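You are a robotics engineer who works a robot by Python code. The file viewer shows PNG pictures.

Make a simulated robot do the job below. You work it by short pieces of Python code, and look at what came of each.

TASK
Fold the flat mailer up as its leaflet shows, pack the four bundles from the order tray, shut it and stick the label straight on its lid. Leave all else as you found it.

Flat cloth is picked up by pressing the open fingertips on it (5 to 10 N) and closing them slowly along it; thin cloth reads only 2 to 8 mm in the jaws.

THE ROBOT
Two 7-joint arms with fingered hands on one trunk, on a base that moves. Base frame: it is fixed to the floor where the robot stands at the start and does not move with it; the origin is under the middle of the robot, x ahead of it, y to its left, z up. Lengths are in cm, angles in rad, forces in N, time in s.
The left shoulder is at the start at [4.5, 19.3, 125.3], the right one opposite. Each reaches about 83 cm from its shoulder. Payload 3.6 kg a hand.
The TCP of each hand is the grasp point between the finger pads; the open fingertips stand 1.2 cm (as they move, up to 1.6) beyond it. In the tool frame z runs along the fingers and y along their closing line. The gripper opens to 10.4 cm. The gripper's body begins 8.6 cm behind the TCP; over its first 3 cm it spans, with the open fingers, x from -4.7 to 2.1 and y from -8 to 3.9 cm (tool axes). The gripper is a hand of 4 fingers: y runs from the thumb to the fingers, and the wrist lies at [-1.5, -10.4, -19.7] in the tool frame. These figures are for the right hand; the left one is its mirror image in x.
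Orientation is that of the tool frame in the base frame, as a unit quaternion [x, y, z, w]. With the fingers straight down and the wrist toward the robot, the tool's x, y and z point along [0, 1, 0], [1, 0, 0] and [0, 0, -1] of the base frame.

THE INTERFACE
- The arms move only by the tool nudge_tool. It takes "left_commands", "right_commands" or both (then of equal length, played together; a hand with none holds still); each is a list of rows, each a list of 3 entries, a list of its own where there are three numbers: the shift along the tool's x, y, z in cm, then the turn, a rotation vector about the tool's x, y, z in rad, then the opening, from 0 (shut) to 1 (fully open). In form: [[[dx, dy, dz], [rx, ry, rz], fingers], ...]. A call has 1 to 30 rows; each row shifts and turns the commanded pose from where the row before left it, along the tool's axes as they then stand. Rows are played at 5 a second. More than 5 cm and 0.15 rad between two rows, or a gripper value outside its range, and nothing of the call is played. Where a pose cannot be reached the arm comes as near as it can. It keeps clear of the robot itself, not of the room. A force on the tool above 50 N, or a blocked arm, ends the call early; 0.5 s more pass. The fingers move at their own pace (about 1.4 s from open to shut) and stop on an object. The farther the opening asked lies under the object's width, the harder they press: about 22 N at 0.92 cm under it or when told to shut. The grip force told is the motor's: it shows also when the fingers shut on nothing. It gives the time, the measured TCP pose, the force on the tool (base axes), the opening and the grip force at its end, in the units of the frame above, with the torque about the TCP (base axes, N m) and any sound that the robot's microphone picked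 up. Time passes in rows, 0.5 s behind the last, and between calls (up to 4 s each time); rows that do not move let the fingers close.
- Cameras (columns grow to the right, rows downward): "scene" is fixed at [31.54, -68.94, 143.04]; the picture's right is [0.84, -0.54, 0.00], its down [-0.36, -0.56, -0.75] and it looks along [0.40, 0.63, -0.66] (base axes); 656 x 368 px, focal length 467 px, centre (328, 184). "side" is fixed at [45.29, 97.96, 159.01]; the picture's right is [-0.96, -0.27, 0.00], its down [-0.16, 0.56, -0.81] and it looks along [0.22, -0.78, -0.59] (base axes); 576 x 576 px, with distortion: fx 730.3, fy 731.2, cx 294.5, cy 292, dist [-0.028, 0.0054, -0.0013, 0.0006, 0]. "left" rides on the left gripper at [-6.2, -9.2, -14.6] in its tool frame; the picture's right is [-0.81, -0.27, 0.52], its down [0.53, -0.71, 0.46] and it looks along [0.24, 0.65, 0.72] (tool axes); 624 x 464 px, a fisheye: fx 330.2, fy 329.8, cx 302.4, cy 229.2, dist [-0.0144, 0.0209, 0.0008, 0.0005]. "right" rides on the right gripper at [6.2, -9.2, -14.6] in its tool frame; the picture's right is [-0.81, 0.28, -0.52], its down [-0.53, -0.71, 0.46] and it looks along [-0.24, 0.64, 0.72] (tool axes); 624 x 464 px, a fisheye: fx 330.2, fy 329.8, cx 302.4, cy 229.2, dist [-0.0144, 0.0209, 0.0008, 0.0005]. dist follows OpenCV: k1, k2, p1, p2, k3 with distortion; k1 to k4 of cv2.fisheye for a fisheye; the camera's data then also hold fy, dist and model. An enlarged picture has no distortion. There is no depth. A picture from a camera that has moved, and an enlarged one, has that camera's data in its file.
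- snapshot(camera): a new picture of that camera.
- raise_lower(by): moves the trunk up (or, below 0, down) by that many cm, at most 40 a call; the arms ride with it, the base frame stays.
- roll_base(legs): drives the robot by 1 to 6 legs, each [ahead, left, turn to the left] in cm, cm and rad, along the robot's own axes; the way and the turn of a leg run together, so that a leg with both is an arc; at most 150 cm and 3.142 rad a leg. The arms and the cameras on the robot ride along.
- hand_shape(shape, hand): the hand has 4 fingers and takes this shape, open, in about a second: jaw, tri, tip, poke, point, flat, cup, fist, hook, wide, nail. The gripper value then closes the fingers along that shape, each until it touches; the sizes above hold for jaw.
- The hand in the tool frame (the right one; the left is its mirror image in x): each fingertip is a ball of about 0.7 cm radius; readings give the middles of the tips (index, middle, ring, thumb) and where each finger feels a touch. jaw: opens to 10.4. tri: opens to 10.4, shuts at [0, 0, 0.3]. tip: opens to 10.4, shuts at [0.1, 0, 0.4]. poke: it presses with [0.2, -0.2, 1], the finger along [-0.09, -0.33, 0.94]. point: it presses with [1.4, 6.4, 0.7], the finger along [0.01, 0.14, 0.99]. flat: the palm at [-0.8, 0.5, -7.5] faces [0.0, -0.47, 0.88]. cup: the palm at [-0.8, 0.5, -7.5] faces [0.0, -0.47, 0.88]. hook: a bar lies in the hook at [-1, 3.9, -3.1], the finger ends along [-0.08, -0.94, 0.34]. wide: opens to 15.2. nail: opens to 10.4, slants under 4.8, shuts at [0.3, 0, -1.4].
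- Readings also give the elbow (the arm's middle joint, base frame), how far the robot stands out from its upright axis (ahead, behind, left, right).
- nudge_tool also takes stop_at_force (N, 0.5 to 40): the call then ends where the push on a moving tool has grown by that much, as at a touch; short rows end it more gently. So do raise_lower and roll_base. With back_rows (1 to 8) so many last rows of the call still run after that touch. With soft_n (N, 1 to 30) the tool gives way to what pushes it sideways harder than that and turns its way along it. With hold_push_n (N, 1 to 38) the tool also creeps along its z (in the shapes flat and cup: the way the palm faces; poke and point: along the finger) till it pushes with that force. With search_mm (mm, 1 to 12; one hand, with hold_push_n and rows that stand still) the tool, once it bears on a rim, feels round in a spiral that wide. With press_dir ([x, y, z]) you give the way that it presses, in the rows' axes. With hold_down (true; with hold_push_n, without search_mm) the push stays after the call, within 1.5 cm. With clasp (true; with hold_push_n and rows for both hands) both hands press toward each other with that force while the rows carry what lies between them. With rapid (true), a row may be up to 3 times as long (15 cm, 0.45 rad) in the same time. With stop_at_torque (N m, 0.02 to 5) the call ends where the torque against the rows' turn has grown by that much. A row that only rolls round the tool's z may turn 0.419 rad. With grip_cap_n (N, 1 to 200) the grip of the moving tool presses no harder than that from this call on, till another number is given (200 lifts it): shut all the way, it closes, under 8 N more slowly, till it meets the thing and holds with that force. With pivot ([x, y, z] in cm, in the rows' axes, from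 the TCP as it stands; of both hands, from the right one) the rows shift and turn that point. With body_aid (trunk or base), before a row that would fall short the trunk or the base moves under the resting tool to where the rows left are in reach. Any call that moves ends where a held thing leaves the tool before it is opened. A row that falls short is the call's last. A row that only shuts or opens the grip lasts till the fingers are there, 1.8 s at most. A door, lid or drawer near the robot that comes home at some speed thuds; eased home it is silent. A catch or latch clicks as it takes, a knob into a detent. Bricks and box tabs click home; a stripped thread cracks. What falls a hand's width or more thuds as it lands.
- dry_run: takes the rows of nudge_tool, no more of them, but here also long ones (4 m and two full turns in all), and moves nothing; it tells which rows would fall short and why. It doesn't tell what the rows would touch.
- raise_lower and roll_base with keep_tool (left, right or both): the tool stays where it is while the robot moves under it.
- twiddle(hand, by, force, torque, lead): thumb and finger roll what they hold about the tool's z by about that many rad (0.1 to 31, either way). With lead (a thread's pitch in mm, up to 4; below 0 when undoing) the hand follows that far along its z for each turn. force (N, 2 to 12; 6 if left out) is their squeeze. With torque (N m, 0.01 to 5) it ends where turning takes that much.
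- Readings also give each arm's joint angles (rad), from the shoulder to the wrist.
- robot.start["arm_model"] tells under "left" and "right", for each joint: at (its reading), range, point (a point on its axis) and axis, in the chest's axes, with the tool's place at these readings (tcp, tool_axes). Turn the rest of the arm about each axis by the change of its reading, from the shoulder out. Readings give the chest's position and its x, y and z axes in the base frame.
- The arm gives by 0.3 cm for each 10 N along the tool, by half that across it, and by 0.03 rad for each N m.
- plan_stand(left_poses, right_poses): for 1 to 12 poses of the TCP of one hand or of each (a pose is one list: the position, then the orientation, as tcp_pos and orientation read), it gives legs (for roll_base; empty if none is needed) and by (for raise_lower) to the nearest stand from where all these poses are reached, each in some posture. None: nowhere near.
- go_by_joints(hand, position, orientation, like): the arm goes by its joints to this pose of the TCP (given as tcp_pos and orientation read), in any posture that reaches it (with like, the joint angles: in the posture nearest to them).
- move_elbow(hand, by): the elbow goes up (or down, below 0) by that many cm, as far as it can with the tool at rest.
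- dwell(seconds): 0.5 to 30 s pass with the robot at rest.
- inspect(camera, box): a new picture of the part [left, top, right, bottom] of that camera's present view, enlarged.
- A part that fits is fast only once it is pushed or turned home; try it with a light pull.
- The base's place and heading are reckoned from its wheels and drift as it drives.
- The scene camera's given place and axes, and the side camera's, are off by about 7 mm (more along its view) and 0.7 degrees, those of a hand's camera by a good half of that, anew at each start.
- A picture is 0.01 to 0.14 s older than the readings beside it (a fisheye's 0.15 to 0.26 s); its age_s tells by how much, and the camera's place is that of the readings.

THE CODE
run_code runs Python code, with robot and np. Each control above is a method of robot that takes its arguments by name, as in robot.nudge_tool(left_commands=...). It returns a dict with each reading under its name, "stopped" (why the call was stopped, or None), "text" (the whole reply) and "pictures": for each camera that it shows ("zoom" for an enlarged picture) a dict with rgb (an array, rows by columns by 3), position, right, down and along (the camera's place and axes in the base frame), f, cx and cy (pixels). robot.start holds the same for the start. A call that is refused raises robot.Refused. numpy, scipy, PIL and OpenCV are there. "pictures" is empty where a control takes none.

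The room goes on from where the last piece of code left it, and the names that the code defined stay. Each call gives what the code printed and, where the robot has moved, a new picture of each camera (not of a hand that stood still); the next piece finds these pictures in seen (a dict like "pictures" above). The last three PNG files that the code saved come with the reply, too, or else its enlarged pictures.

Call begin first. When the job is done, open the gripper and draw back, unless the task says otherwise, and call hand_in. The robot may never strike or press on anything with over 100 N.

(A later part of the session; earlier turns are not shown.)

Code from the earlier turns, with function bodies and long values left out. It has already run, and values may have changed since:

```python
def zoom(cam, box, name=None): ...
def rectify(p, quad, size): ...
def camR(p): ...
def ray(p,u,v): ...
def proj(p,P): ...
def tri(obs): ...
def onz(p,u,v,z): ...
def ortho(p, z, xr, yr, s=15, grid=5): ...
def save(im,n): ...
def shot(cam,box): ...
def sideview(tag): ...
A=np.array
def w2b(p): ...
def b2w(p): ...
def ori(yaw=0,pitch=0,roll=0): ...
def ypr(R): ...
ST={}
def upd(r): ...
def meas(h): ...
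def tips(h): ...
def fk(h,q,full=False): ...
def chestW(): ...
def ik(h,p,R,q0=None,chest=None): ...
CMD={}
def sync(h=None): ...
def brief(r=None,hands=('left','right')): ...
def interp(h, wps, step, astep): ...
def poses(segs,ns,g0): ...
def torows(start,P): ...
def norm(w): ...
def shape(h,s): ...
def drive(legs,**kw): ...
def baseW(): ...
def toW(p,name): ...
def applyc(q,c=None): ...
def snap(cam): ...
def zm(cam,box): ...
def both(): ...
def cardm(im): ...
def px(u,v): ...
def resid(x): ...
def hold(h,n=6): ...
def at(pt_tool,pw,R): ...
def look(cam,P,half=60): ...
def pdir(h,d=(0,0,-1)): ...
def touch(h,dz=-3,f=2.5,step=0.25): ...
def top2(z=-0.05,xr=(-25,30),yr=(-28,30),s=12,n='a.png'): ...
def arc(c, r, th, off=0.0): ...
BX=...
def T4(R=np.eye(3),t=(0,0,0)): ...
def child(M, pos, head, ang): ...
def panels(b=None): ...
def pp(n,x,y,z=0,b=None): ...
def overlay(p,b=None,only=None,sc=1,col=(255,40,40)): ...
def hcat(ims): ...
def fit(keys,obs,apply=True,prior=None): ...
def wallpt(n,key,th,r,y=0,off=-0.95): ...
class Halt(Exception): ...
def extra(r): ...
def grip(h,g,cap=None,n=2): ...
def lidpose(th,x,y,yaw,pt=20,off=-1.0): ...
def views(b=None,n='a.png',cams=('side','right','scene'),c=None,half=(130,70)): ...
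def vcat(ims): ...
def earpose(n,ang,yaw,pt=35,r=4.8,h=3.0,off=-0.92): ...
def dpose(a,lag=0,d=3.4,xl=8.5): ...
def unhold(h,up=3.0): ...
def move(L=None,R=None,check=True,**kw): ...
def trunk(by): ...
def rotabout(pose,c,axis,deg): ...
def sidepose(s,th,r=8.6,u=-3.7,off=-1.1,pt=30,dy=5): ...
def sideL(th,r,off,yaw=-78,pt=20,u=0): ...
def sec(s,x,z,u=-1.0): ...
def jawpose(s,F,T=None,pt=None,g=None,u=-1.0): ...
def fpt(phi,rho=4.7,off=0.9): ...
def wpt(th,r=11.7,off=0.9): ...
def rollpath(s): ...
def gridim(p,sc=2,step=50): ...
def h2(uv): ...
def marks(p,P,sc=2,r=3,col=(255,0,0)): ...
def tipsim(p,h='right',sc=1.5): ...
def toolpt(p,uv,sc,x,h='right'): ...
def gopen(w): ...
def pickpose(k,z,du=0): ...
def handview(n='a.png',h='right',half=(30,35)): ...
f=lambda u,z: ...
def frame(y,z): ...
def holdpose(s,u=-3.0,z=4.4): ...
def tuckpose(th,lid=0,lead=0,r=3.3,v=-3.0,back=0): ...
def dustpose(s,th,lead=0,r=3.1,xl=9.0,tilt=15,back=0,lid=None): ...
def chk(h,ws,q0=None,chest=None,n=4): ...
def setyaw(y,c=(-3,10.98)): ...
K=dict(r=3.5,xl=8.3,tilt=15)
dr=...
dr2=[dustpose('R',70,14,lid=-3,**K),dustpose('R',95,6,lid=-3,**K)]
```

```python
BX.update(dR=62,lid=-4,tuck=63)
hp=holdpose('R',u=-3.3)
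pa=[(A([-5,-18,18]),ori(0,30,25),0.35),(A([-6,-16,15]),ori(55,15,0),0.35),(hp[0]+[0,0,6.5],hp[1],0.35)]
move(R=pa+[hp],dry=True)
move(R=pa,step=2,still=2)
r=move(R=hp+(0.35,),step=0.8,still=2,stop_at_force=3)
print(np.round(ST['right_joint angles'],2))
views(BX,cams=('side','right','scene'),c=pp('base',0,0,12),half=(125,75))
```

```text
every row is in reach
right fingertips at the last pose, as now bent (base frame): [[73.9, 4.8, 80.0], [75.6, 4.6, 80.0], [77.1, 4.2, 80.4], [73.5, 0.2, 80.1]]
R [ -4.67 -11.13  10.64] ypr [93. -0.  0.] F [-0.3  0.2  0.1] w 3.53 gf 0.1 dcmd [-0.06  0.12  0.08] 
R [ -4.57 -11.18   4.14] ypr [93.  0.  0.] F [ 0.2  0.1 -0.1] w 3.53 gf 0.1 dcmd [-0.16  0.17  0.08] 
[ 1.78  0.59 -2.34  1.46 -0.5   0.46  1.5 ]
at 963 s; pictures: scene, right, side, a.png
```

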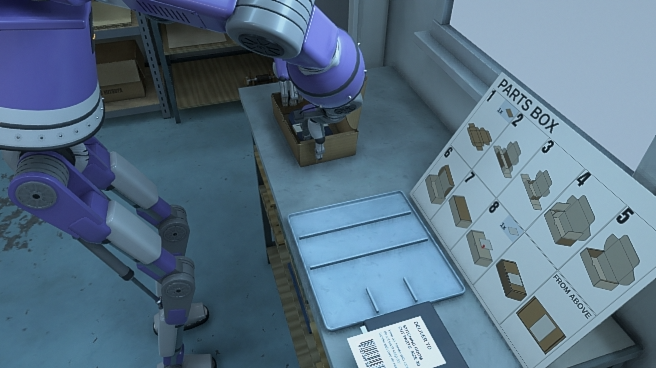

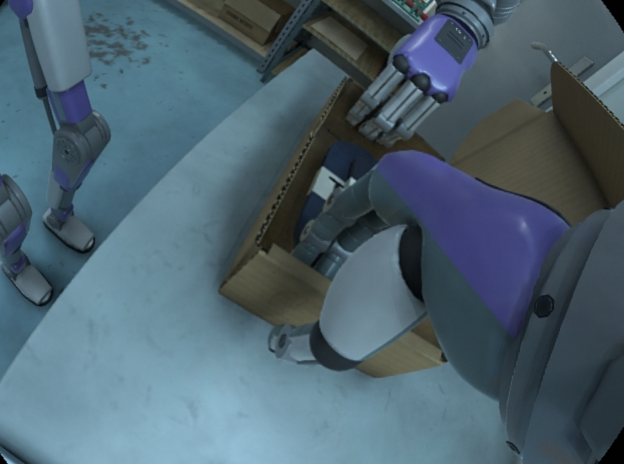

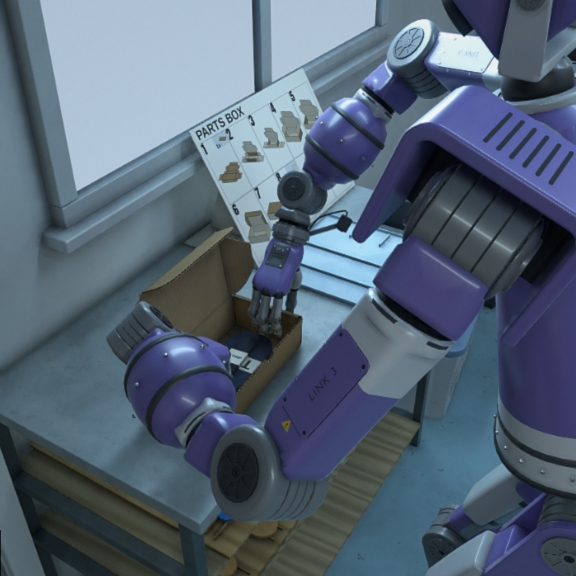

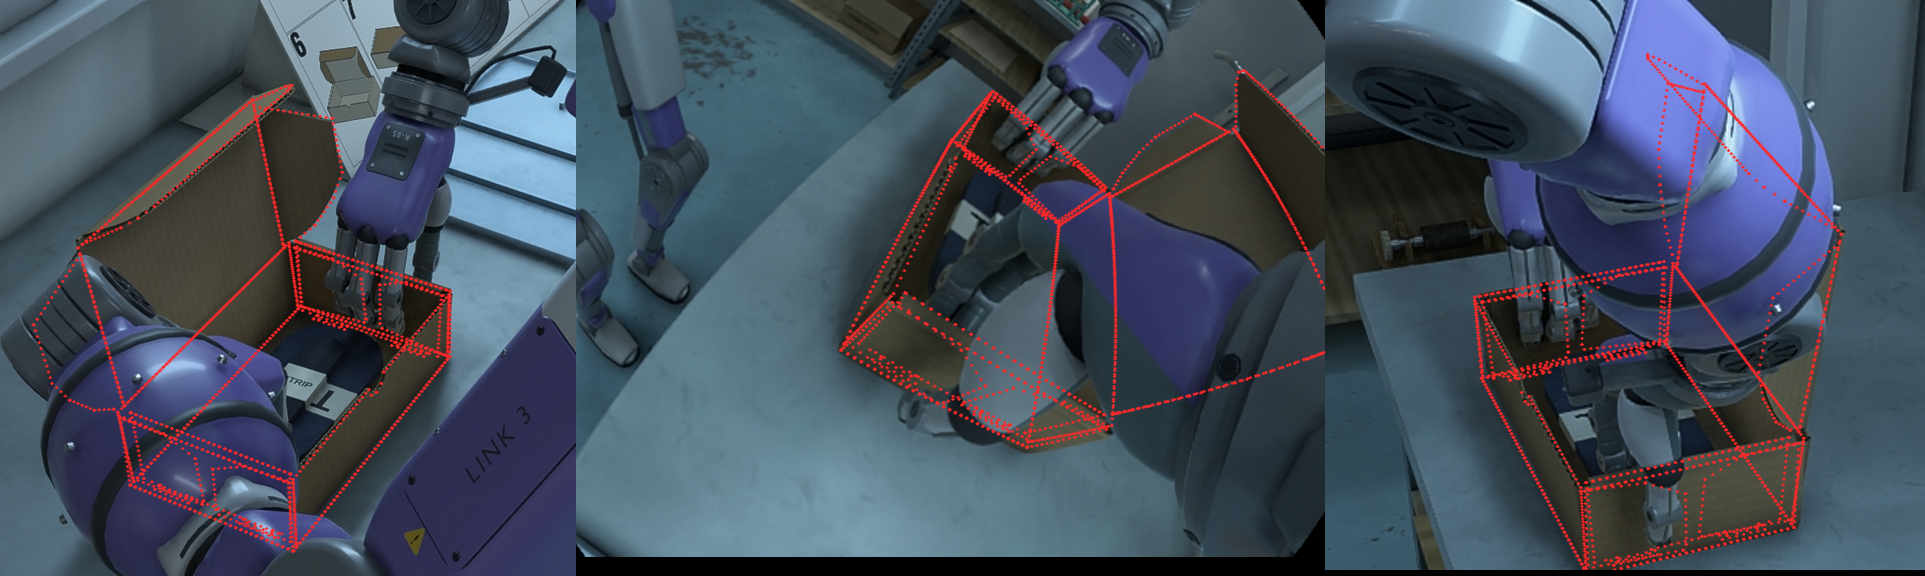

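```python
grip('right',0,cap=22,n=4)
hold('right',15)
sync('left'); grip('left',0.35,n=4)
unhold('left',7)
brief()
views(BX,cams=('side','right','left'),c=pp('base',0,0,12),half=(125,75))
```

```text
R [ -4.6  -11.19   4.15] ypr [93. -0. -0.] F [0.  0.1 0.3] w 0.43 gf 22.0 dcmd [-0.14  0.17  0.07] {'touch': [[0.64, 0.35, 0.42], [-1.09, 0.38, 0.39], [-2.8, 0.34, 0.09], [0.01, -0.51, 0.31]]}
R [ -4.5  -11.     3.94] ypr [93.  0. -0.] F [-1.4 -2.6 12.9] w 0.51 gf 21.7 dcmd [0. 0. 0.] {'touch': [[0.68, 0.45, 0.33], [-1.03, 0.44, 0.35], [-2.64, 0.28, 0.06], [0.06, -0.54, 0.28]]}
L [-5.74 10.86  2.84] ypr [-91.   0.   0.] F [ 0.3 -0.1  2.9] w 3.67 gf 0.1 dcmd [0.27 0.02 0.71] {'touch': [None, None, [3.25, 3.06, 0.38], None]}
L [-5.81 11.    9.72] ypr [-91.   0.  -0.] F [ 0.3  0.5 -0.5] w 3.74 gf 0.1 dcmd [0. 0. 0.] 
L [-5.81 11.    9.72] ypr [-91.   0.  -0.] F [ 0.3  0.5 -0.5] w 3.74 gf 0.1 dcmd [0. 0. 0.] 
R [ -4.48 -11.01   3.93] ypr [93.  0. -0.] F [-2.  -4.2 15.6] w 0.52 gf 21.9 dcmd [-0.02  0.    0.01] {'touch': [[0.73, 0.39, 0.29], [-1.02, 0.42, 0.28], [-2.76, 0.43, 0.0], [0.02, -0.54, 0.29]]}
at 971 s; pictures: scene, right, left, side, a.png
```

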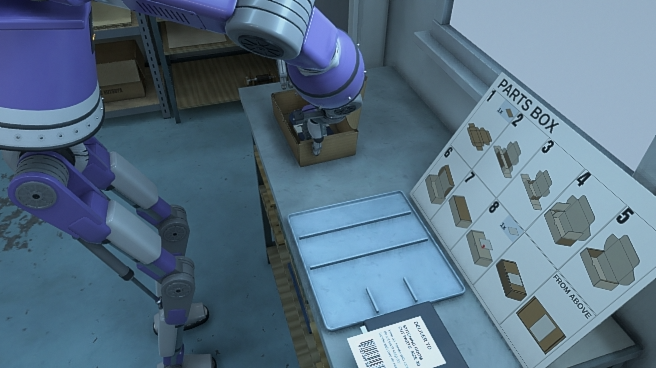

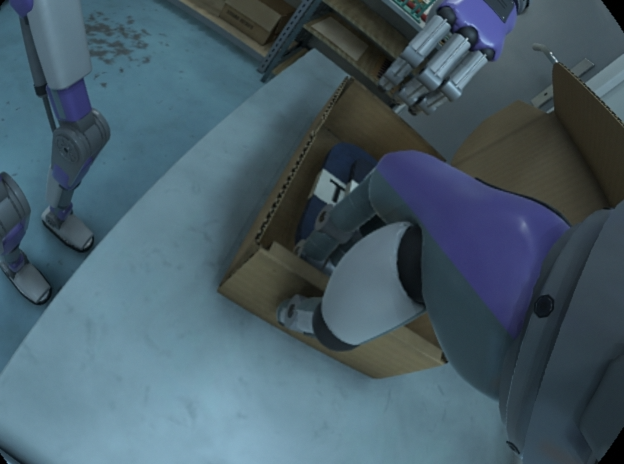

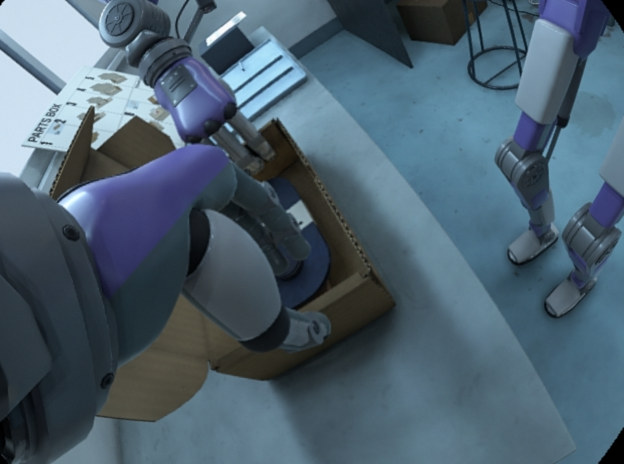

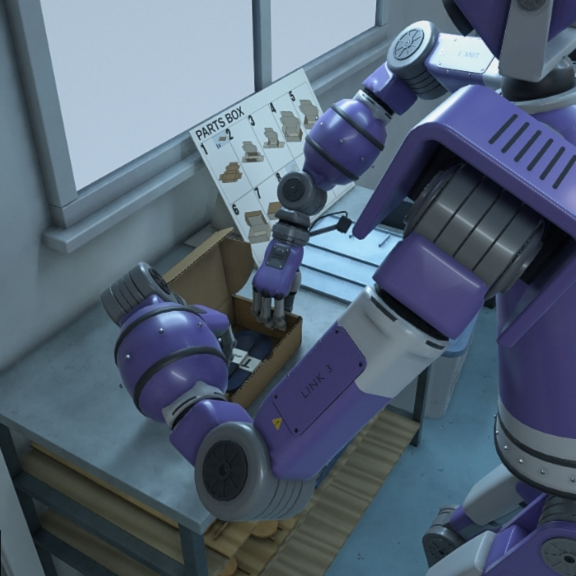

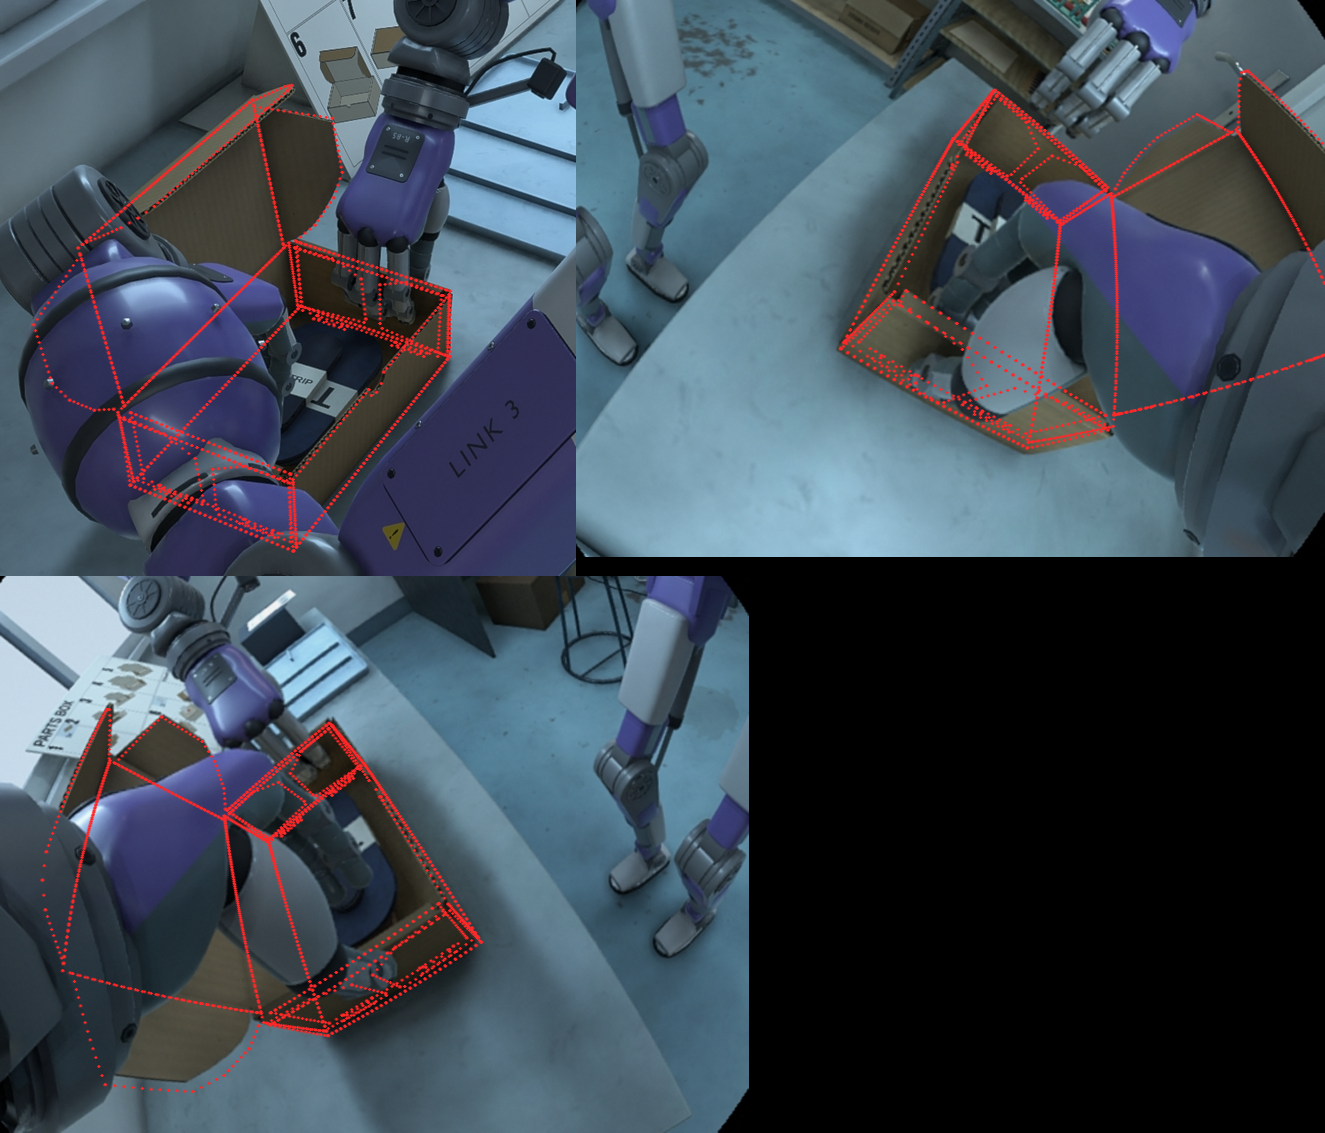

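```python
BX.update(dL=-2)
K=dict(r=3.5,xl=8.3,tilt=15)
ap=[(A([-6,17,15]),ori(-55,20,0),0.35),(A([-3,22,18]),ori(-5,25,-35),0.35),dustpose('L',0,back=6,**K)+(0.35,)]
dl=[dustpose('L',0,**K),dustpose('L',20,15,lid=-3,**K),dustpose('L',45,17,lid=-3,**K),dustpose('L',70,14,lid=-3,**K),dustpose('L',95,6,lid=-3,**K)]
move(L=ap+dl,dry=True)
move(L=ap,step=2,still=2)
print(np.round(ST['left_joint angles'],2),b2w(ST['left_elbow']))
move(L=dl,dry=True,step=0.5,astep=0.05)
views(BX,cams=('side','right','left'),c=pp('base',0,0,12),half=(125,75))
```

```text
every row is in reach
left fingertips at the last pose, as now bent (base frame): [[86.6, 23.7, 91.9], [86.0, 23.8, 90.2], [84.9, 24.0, 88.8], [86.2, 18.7, 91.1]]
L [ 5.42 20.48 15.98] ypr [  3.  -8. -75.] F [-0.   0.  -0.6] w 3.74 gf 0.1 dcmd [ 0.02 -0.01 -0.05] 
[ 0.56  0.44  0.09  1.28  1.62 -1.11  0.14] [-33.32  32.5   22.92]
every row is in reach
left fingertips at the last pose, as now bent (base frame): [[86.8, 24.0, 91.8], [86.1, 24.1, 90.2], [85.1, 24.3, 88.7], [86.1, 19.0, 91.1]]
at 977 s; pictures: scene, left, side, a.png
```

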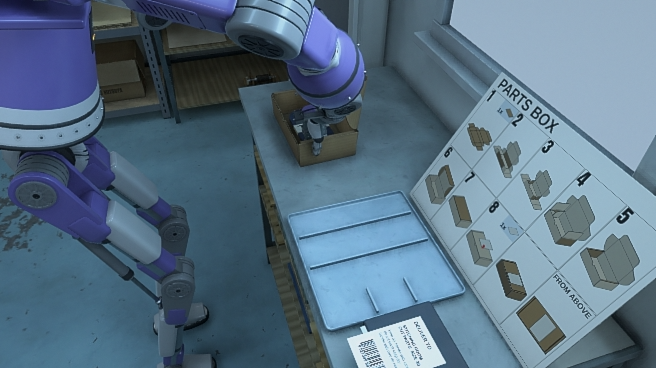

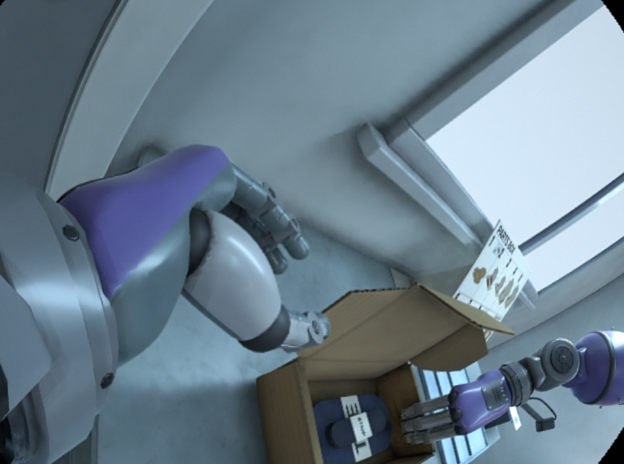

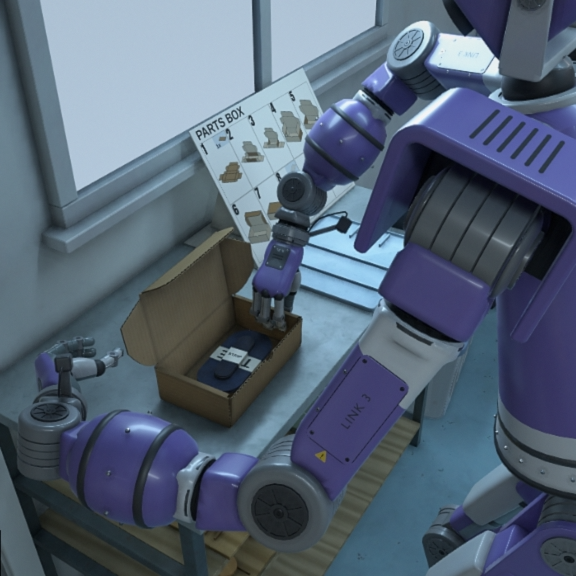

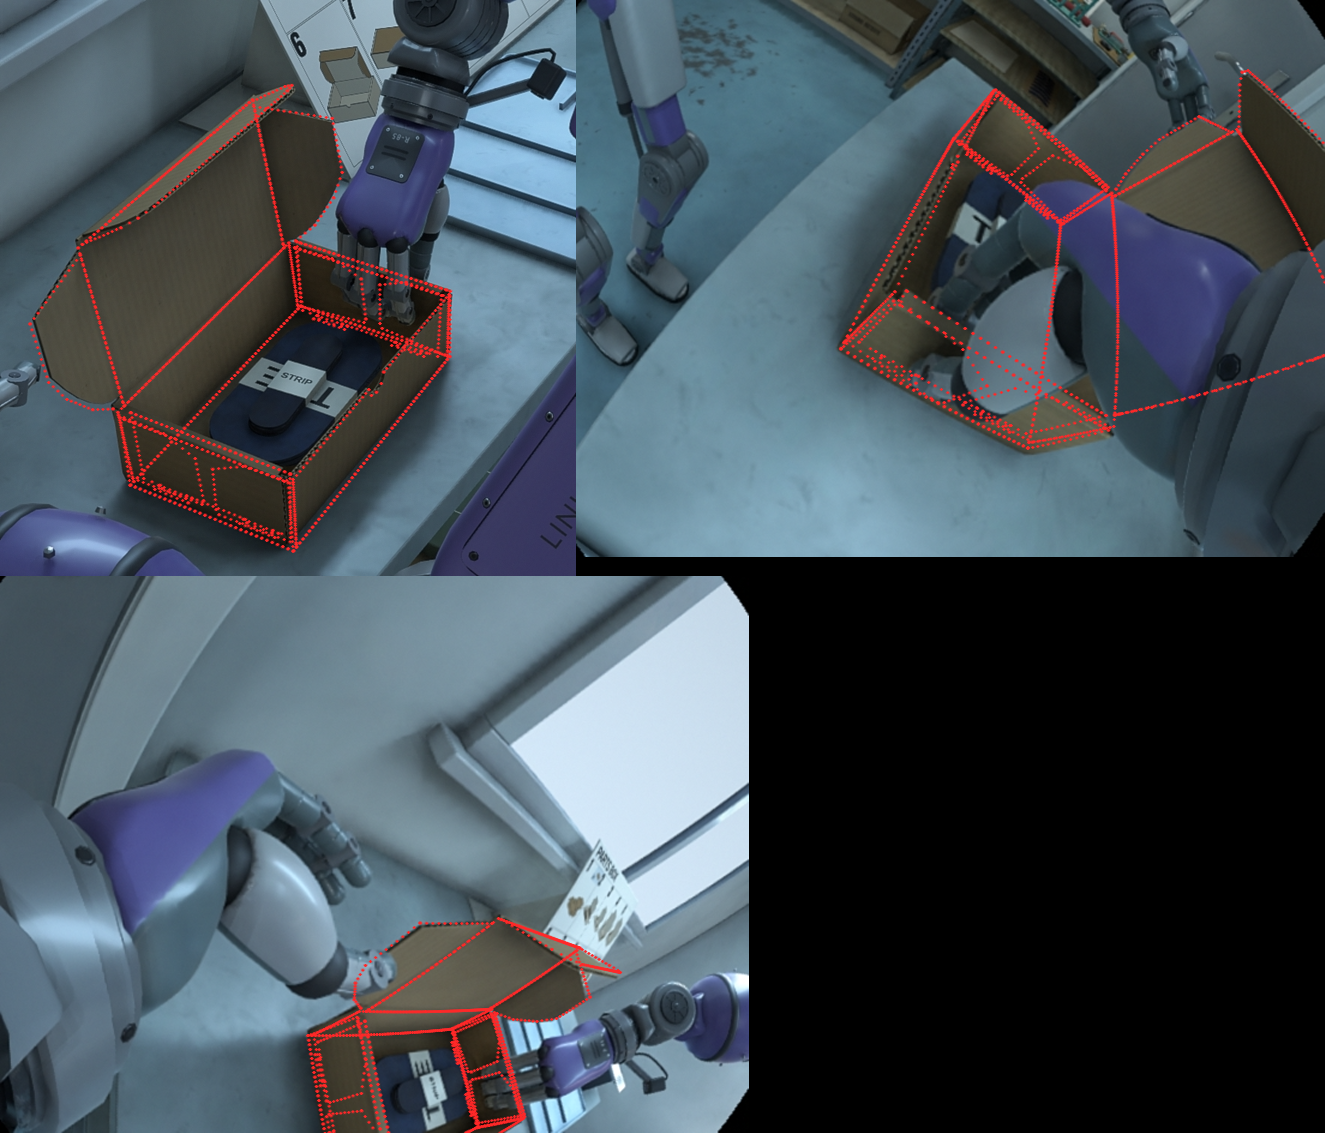

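```python
r=move(L=dl[0]+(0.35,),step=0.8,still=2,stop_at_force=2.5)
grip('left',0,cap=22,n=4)
r=move(L=dl[1:3],step=0.4,astep=0.05,still=2,stop_at_force=10,keep=True)
if not r['stopped']: r=move(L=dl[3:],step=0.4,astep=0.05,still=3,stop_at_force=10,keep=True)
brief(); print(np.round(ST['left_joint angles'],2))
views({'dL':95,'lid':-3},cams=('side','right','left'),c=pp('base',0,0,12),half=(125,75))
```

```text
L [ 5.58 14.63 14.47] ypr [  3.  -9. -75.] F [ 0.4 -0.2 -0.1] w 3.74 gf 0.1 dcmd [-0.05  0.04 -0.07] 
L [ 5.61 14.62 14.46] ypr [  3.  -9. -75.] F [ 0.3  0.1 -0.2] w 0.0 gf 22.3 dcmd [-0.07  0.05 -0.06] {'touch': [[-0.53, -0.2, 0.39], [1.09, -0.06, 0.58], [2.69, 0.01, -0.03], [0.1, -0.29, 0.32]]}
L [ 2.71 13.2  14.92] ypr [ 65.  -3. -69.] F [ 0.5 -0.6  2.3] w 0.0 gf 21.7 dcmd [ 0.    0.11 -0.14] {'touch': [[-0.59, -0.19, 0.32], [1.38, -0.12, 0.29], [2.71, 0.13, -0.11], [0.06, -0.51, 0.4]]}
L [ 1.89 10.24 15.09] ypr [104.   2. -68.] F [-0.6  1.3  2. ] w 0.0 gf 22.4 dcmd [-0.04  0.01 -0.17] {'touch': [[-0.57, -0.23, 0.28], [1.37, -0.19, 0.28], [2.81, -0.12, -0.09], [0.04, -0.52, 0.28]]}
L [ 1.89 10.24 15.09] ypr [104.   2. -68.] F [-0.6  1.3  2. ] w 0.0 gf 22.4 dcmd [-0.04  0.01 -0.17] {'touch': [[-0.57, -0.23, 0.28], [1.37, -0.19, 0.28], [2.81, -0.12, -0.09], [0.04, -0.52, 0.28]]}
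R [ -4.56 -11.09   3.77] ypr [93.  0. -0.] F [-2.3 -2.5 15.2] w 0.53 gf 21.9 dcmd [0.06 0.09 0.17] {'touch': [[0.32, 0.4, 0.29], [-1.0, 0.4, 0.29], [-2.82, 0.39, 0.01], [-0.06, -0.49, 0.34]]}
[ 0.63  0.04 -0.93  1.52  2.13  1.88 -0.28]
at 992 s; pictures: scene, left, side, a.png
```

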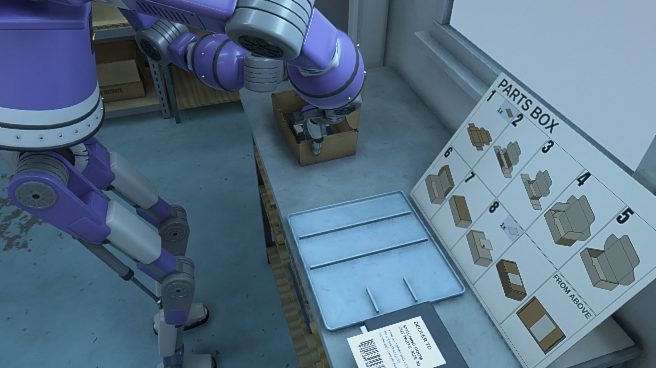

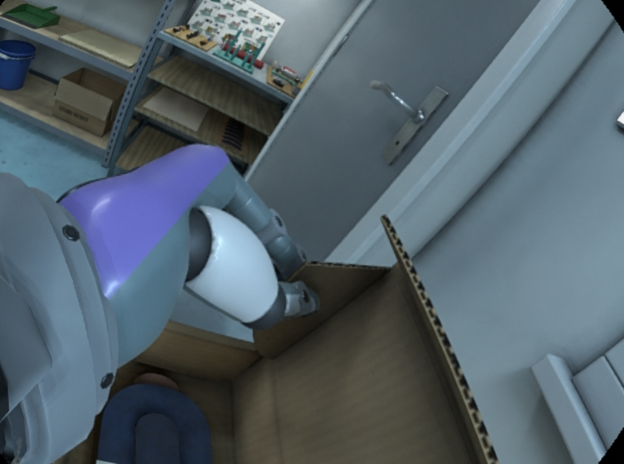

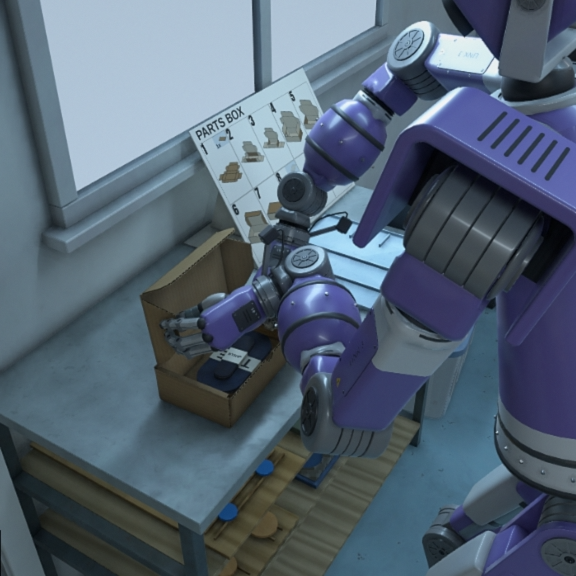

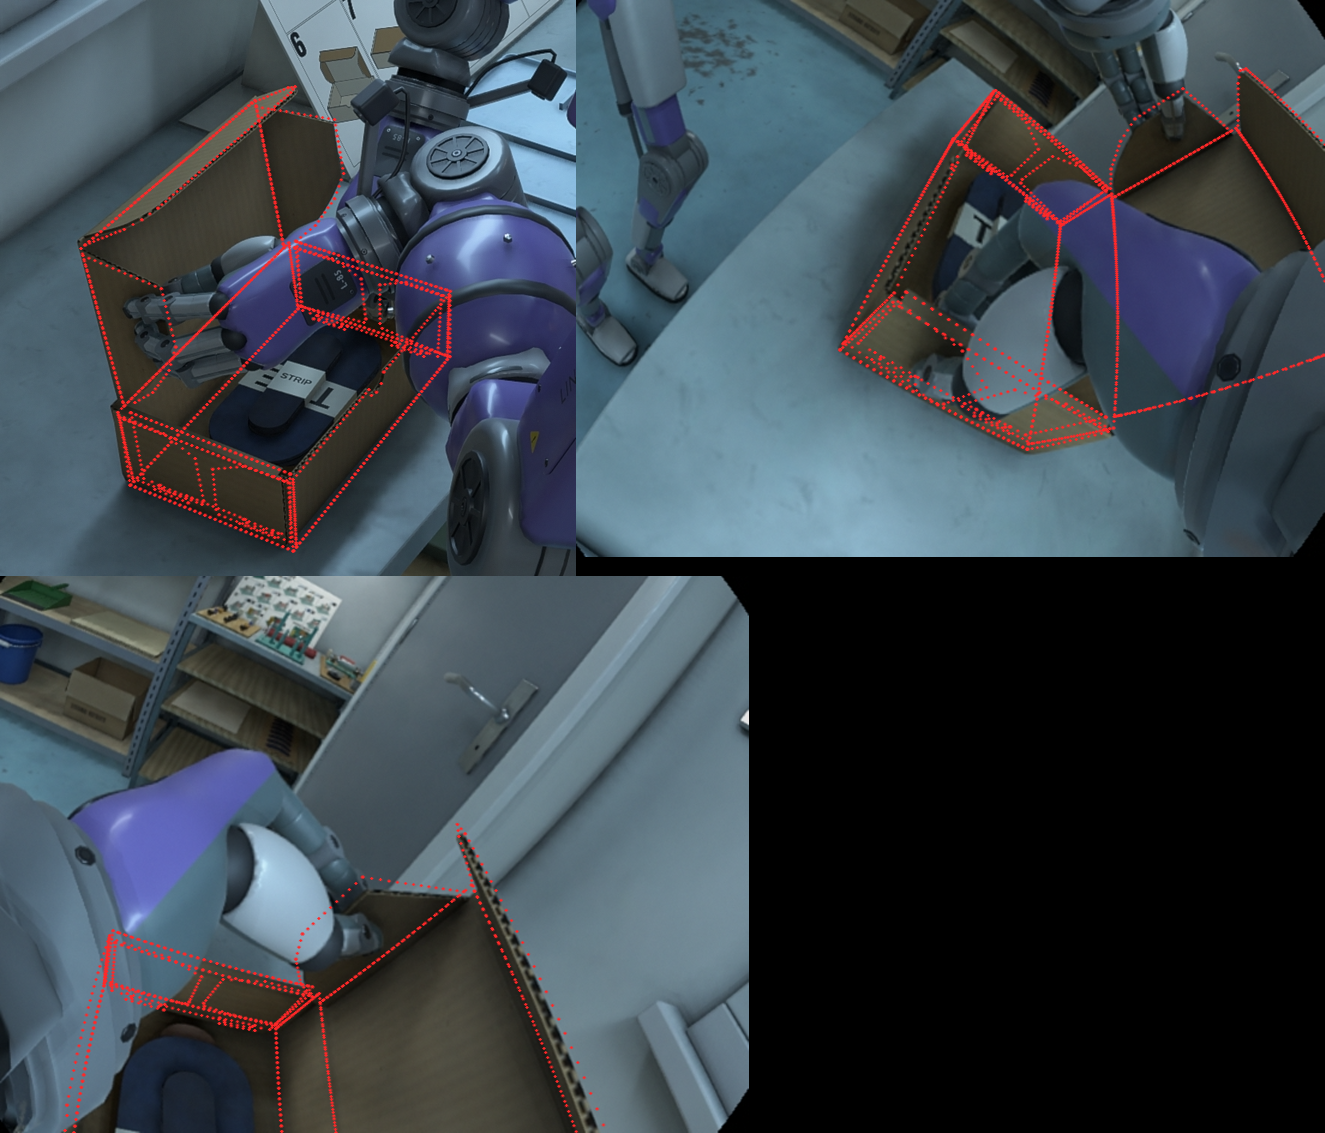

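```python
r=move(L=[dustpose('L',80,0,lid=-3,**K),dustpose('L',65,0,lid=-3,**K)],step=0.5,astep=0.06,still=2,stop_at_force=10,keep=True)
grip('left',0.3,n=3)
move(L=[dustpose('L',65,0,lid=-3,back=6,**K),(A([-2,21,17]),dustpose('L',25,0,lid=-3,**K)[1])],step=1.2,still=2)
print(np.round(ST['left_joint angles'],2))
# take the push off the right hand before opening
sync('right'); move(R=(CMD['right'][0]+[0,0,0.6],None),step=0.2,still=2,keep=True)
grip('right',0.3,n=3); unhold('right',7)
views({'dL':65,'lid':-4},cams=('side','right','left'),c=pp('base',0,0,12),half=(125,75))
```

```text
L [ 2.19 12.18 14.94] ypr [ 69.  -3. -68.] F [0.4 0.3 1.2] w 0.0 gf 21.8 dcmd [-0.12  0.08 -0.07] {'touch': [[-0.51, -0.18, 0.39], [1.36, -0.28, 0.4], [2.82, -0.21, 0.0], [0.08, -0.49, 0.27]]}
L [ 2.2  12.14 14.96] ypr [ 69.  -3. -68.] F [-0.1  0.4  0.6] w 3.17 gf 0.0 dcmd [-0.13  0.12 -0.09] 
L [-1.82 20.89 17.02] ypr [ 28.  -7. -72.] F [ 0.4  0.3 -0.1] w 3.17 gf 0.0 dcmd [-0.18  0.11 -0.02] 
[ 0.3   1.19 -0.69  1.96  2.11  0.25  0.35]
R [ -4.56 -11.08   3.91] ypr [93.  0. -0.] F [0.6 0.1 1.8] w 0.53 gf 21.9 dcmd [ 0.04 -0.04  0.49] {'touch': [[0.63, 0.51, 0.34], [-1.06, 0.52, 0.26], [-2.72, 0.38, 0.02], [0.05, -0.43, 0.17]]}
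R [ -4.54 -11.07   3.74] ypr [93. -0.  0.] F [0.2 0.6 1. ] w 3.27 gf 0.1 dcmd [ 0.02 -0.06  0.66] 
R [ -4.48 -11.12  10.75] ypr [93. -0.  0.] F [ 0.3 -0.4  0.3] w 3.27 gf 0.0 dcmd [0. 0. 0.]
at 1006 s; pictures: scene, right, left, side, a.png
```

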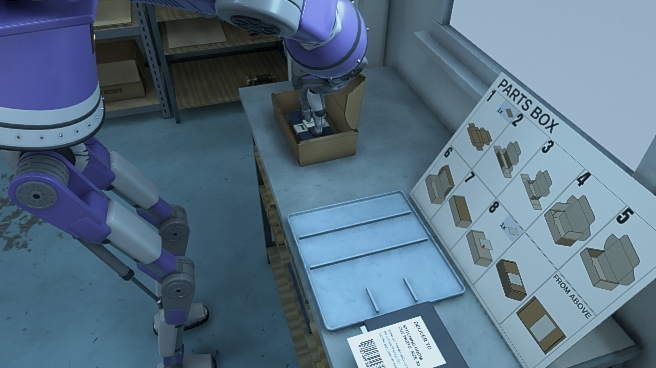

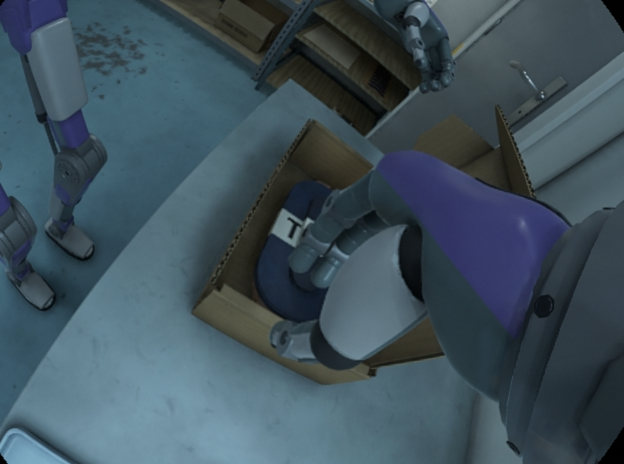

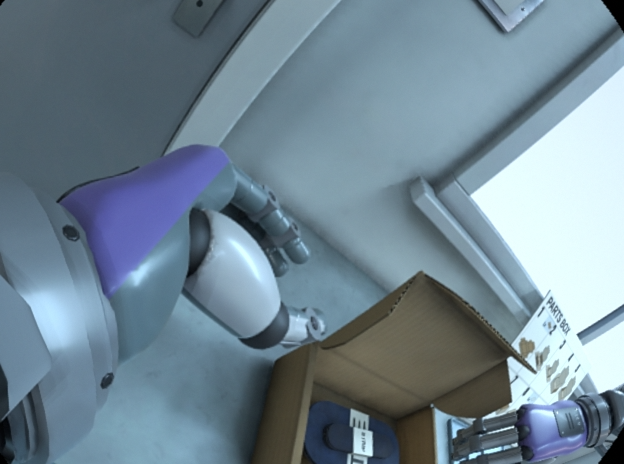

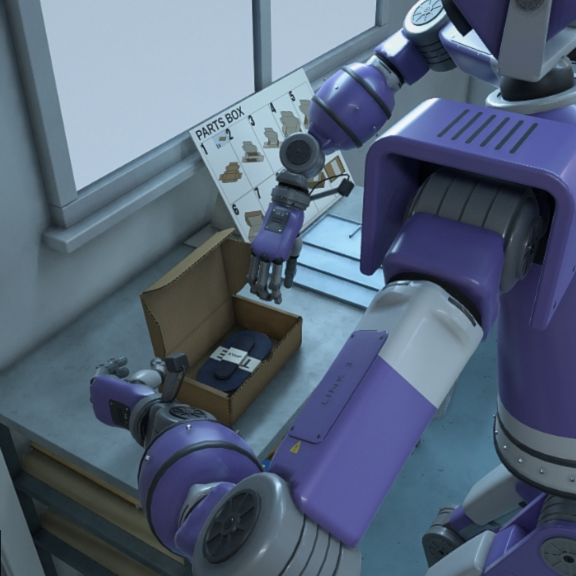

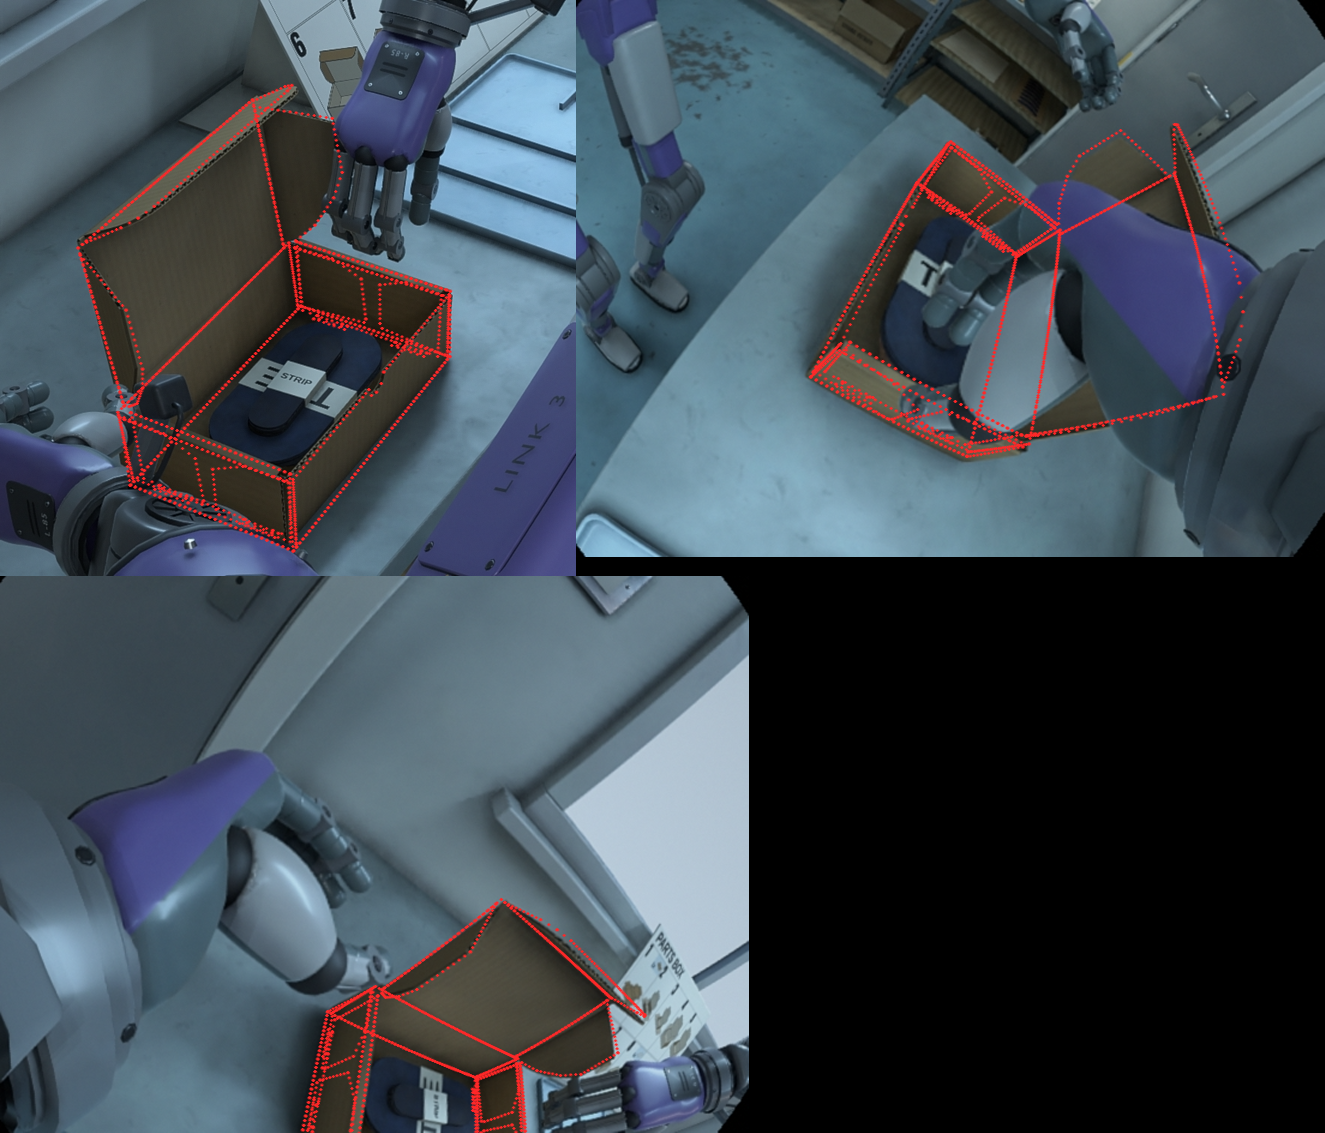

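```python
BX.update(dL=63,dR=62,lid=-4)
move(R=(A([-6,-17,14]),ori(80,15,0),0.4),step=1.5,still=1)
trunk(-4)
drive([[3.0,0,0]],keep_tool='both'); print(baseW(),chestW()[0])
def cornerpose(s,phi,B=None,w=0.55,n=3.5,a=9.8,beta=30,tilt=20,gap=0.0):
    sg=1 if s=='L' else -1; B=BX['B'] if B is None else B
    M=panels({'B':B,'lid':180-phi-B})['lid'][0]; ax,nn,out=M[:3,0],M[:3,2],sg*M[:3,1]
    b,t=np.radians(beta),np.radians(tilt)
    y=-nn*np.cos(b)-out*np.sin(b); z0=nn*np.sin(b)-out*np.cos(b); Rr=frame(y,z0*np.cos(t)-ax*np.sin(t))
    T=M[:3,3]+ax*a+nn*n+out*(10.25+w)
    d=((-0.85-gap)-n-(Rr@A([-sg*0.62,0,0.05]))@nn)/(y@nn); g=(d/2-0.7)/5.25
    return at((0,-d/2,0.33),T,Rr),Rr,round(float(g),3)
phi0=180-BX['B']-BX['lid']; print(phi0)
CP={}
for s,h in(('L','left'),('R','right')):
    CP[s]=[cornerpose(s,phi0,w=5.5,gap=0.6),cornerpose(s,phi0,w=0.55,gap=0.6)]+[cornerpose(s,f,B=b) for f,b in((85,87),(70,90),(55,90),(42,90),(32,90))]
    chk(h,[meas(h)]+CP[s]); print([w[2] for w in CP[s]])
move(L=CP['L'],R=CP['R'],dry=True)
```

```text
R [ -6.12 -17.14  14.07] ypr [80. 15. -0.] F [ 0.2 -1.  -0.4] w 4.2 gf 0.1 dcmd [ 0.12  0.14 -0.07] 
chest [-43.39  -0.13  46.07] None
[38.58, 23.92, -0.276] None
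(array([-44.45,   0.22]), -0.009500000000000008) [-40.27  -0.15  46.06]
98.5
[-1.8 21.  16.9] [ 28.  -7. -72.] q [ 0.23  1.44 -0.63  2.2   2.08  0.43  0.47] e0.00 elb [-37.  50.  39.] wr [-19.  33.  23.]
[ 4.9 15.1 16. ] [-27.  -7. -74.] q [ 1.61  0.92 -1.8   1.21 -0.03  0.99  2.58] e0.00 elb [-19.  42.  37.] wr [ 5. 37. 21.]
[ 5.2 10.2 16. ] [-27.  -7. -74.] q [ 1.62  0.87 -1.8   1.29 -0.03  0.86  2.6 ] e0.00 elb [-18.  41.  37.] wr [ 5. 32. 21.]
[ 2.4 10.2 15.9] [-27.   4. -67.] q [ 1.53  0.99 -1.71  1.5  -0.04  0.73  2.34] e0.00 elb [-21.  43.  36.] wr [ 1. 32. 21.]
[-0.4 10.  15.1] [-28.  17. -60.] q [ 1.37  1.07 -1.57  1.65  0.    0.63  1.99] e0.00 elb [-24.  45.  35.] wr [-3. 32. 20.]
[-2.5  9.9 13.6] [-32.  30. -51.] q [ 1.17  1.11 -1.42  1.72  0.07  0.61  1.6 ] e0.00 elb [-27.  46.  33.] wr [-6. 31. 18.]
[-4.   9.8 11.9] [-38.  40. -41.] q [ 0.99  1.1  -1.29  1.73  0.12  0.64  1.26] e0.00 elb [-28.  46.  32.] wr [-9. 31. 16.]
[-4.9  9.8 10.4] [-44.  47. -31.] q [ 0.87  1.07 -1.21  1.71  0.14  0.69  1.02] e0.00 elb [-30.  45.  30.] wr [-10.  31.  14.]
[0.425, 0.425, 0.359, 0.359, 0.359, 0.359, 0.359]
[ -6.3 -17.1  14. ] [80. 15. -0.] q [ 2.04  1.26 -2.16  2.02 -0.73  0.53  1.74] e0.00 elb [-27. -49.  44.] wr [ -7. -32.  30.]
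[  6.6 -14.   16. ] [33. -7. 74.] q [ 1.72  0.72 -2.01  0.98  0.11  1.17  2.52] e0.00 elb [-15. -38.  38.] wr [  9. -36.  21.]
[ 6.3 -9.  16. ] [33. -7. 74.] q [ 1.74  0.69 -2.01  1.1   0.11  1.03  2.53] e0.00 elb [-14. -37.  38.] wr [  9. -31.  21.]
[ 3.5 -9.3 15.9] [33.  4. 67.] q [ 1.7   0.83 -1.93  1.33  0.09  0.88  2.27] e0.00 elb [-17. -41.  38.] wr [  5. -31.  21.]
[ 0.7 -9.5 15.1] [35. 17. 60.] q [ 1.59  0.95 -1.82  1.5   0.1   0.77  1.95] e0.00 elb [-20. -43.  37.] wr [  1. -31.  20.]
[-1.4 -9.6 13.6] [38. 30. 51.] q [ 1.43  1.01 -1.7   1.58  0.13  0.74  1.59] e0.00 elb [-23. -44.  35.] wr [ -3. -31.  18.]
[-3.  -9.7 11.9] [44. 40. 41.] q [ 1.28  1.03 -1.59  1.6   0.17  0.77  1.28] e0.00 elb [-25. -45.  33.] wr [ -5. -32.  16.]
[-3.8 -9.8 10.4] [51. 47. 31.] q [ 1.17  1.02 -1.52  1.58  0.18  0.82  1.04] e0.00 elb [-26. -44.  32.] wr [ -7. -32.  14.]
[0.425, 0.425, 0.359, 0.359, 0.359, 0.359, 0.359]
every row is in reach
left fingertips at the last pose, as now bent (base frame): [[79.9, 20.8, 89.2], [81.4, 21.0, 88.5], [82.9, 21.5, 88.0], [78.5, 23.7, 85.8]]
right fingertips at the last pose, as now bent (base frame): [[77.0, 5.2, 89.4], [78.3, 4.4, 88.7], [79.6, 3.4, 88.1], [74.0, 2.7, 85.4]]
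at 1009 s; pictures: scene, right, side
```

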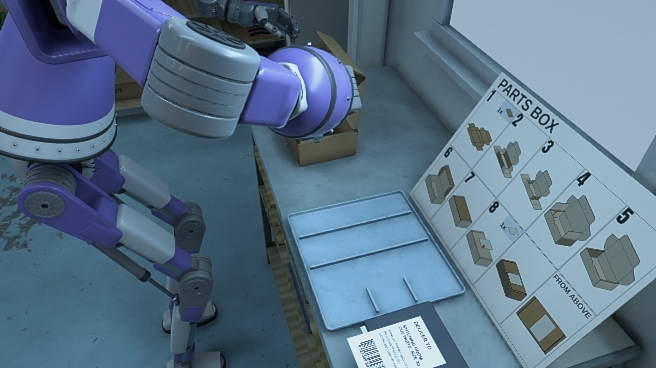

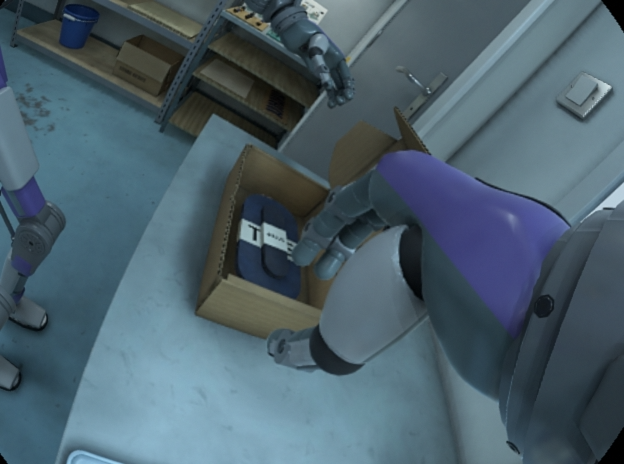

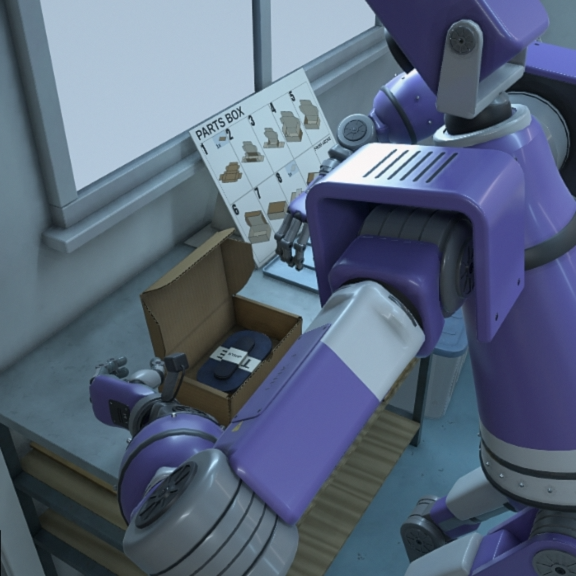

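```python
pre={s:[cornerpose(s,phi0,w=9.5,gap=0.6),cornerpose(s,phi0,w=4.0,gap=0.6)] for s in 'LR'}
move(L=pre['L'],R=pre['R'],step=1.6,still=3)
print(np.round(ST['left_joint angles'],2),np.round(ST['right_joint angles'],2))
views(BX,cams=('side','right','left','scene'),c=pp('base',0,0,12),half=(125,75))
```

```text
L [ 4.8  13.56 16.18] ypr [-27.  -7. -74.] F [0.3 0.2 0.1] w 4.39 gf 0.1 dcmd [ 0.23  0.04 -0.16] 
R [  6.49 -12.51  16.17] ypr [34. -7. 74.] F [-0.1  0.2  0.2] w 4.43 gf 0.0 dcmd [-0.01  0.05 -0.15] 
[ 1.46  0.92 -1.53  1.26 -0.25  0.96  2.72] [ 1.75  0.7  -2.05  1.01  0.14  1.13  2.51]
at 1014 s; pictures: scene, right, left, side, a.png
```

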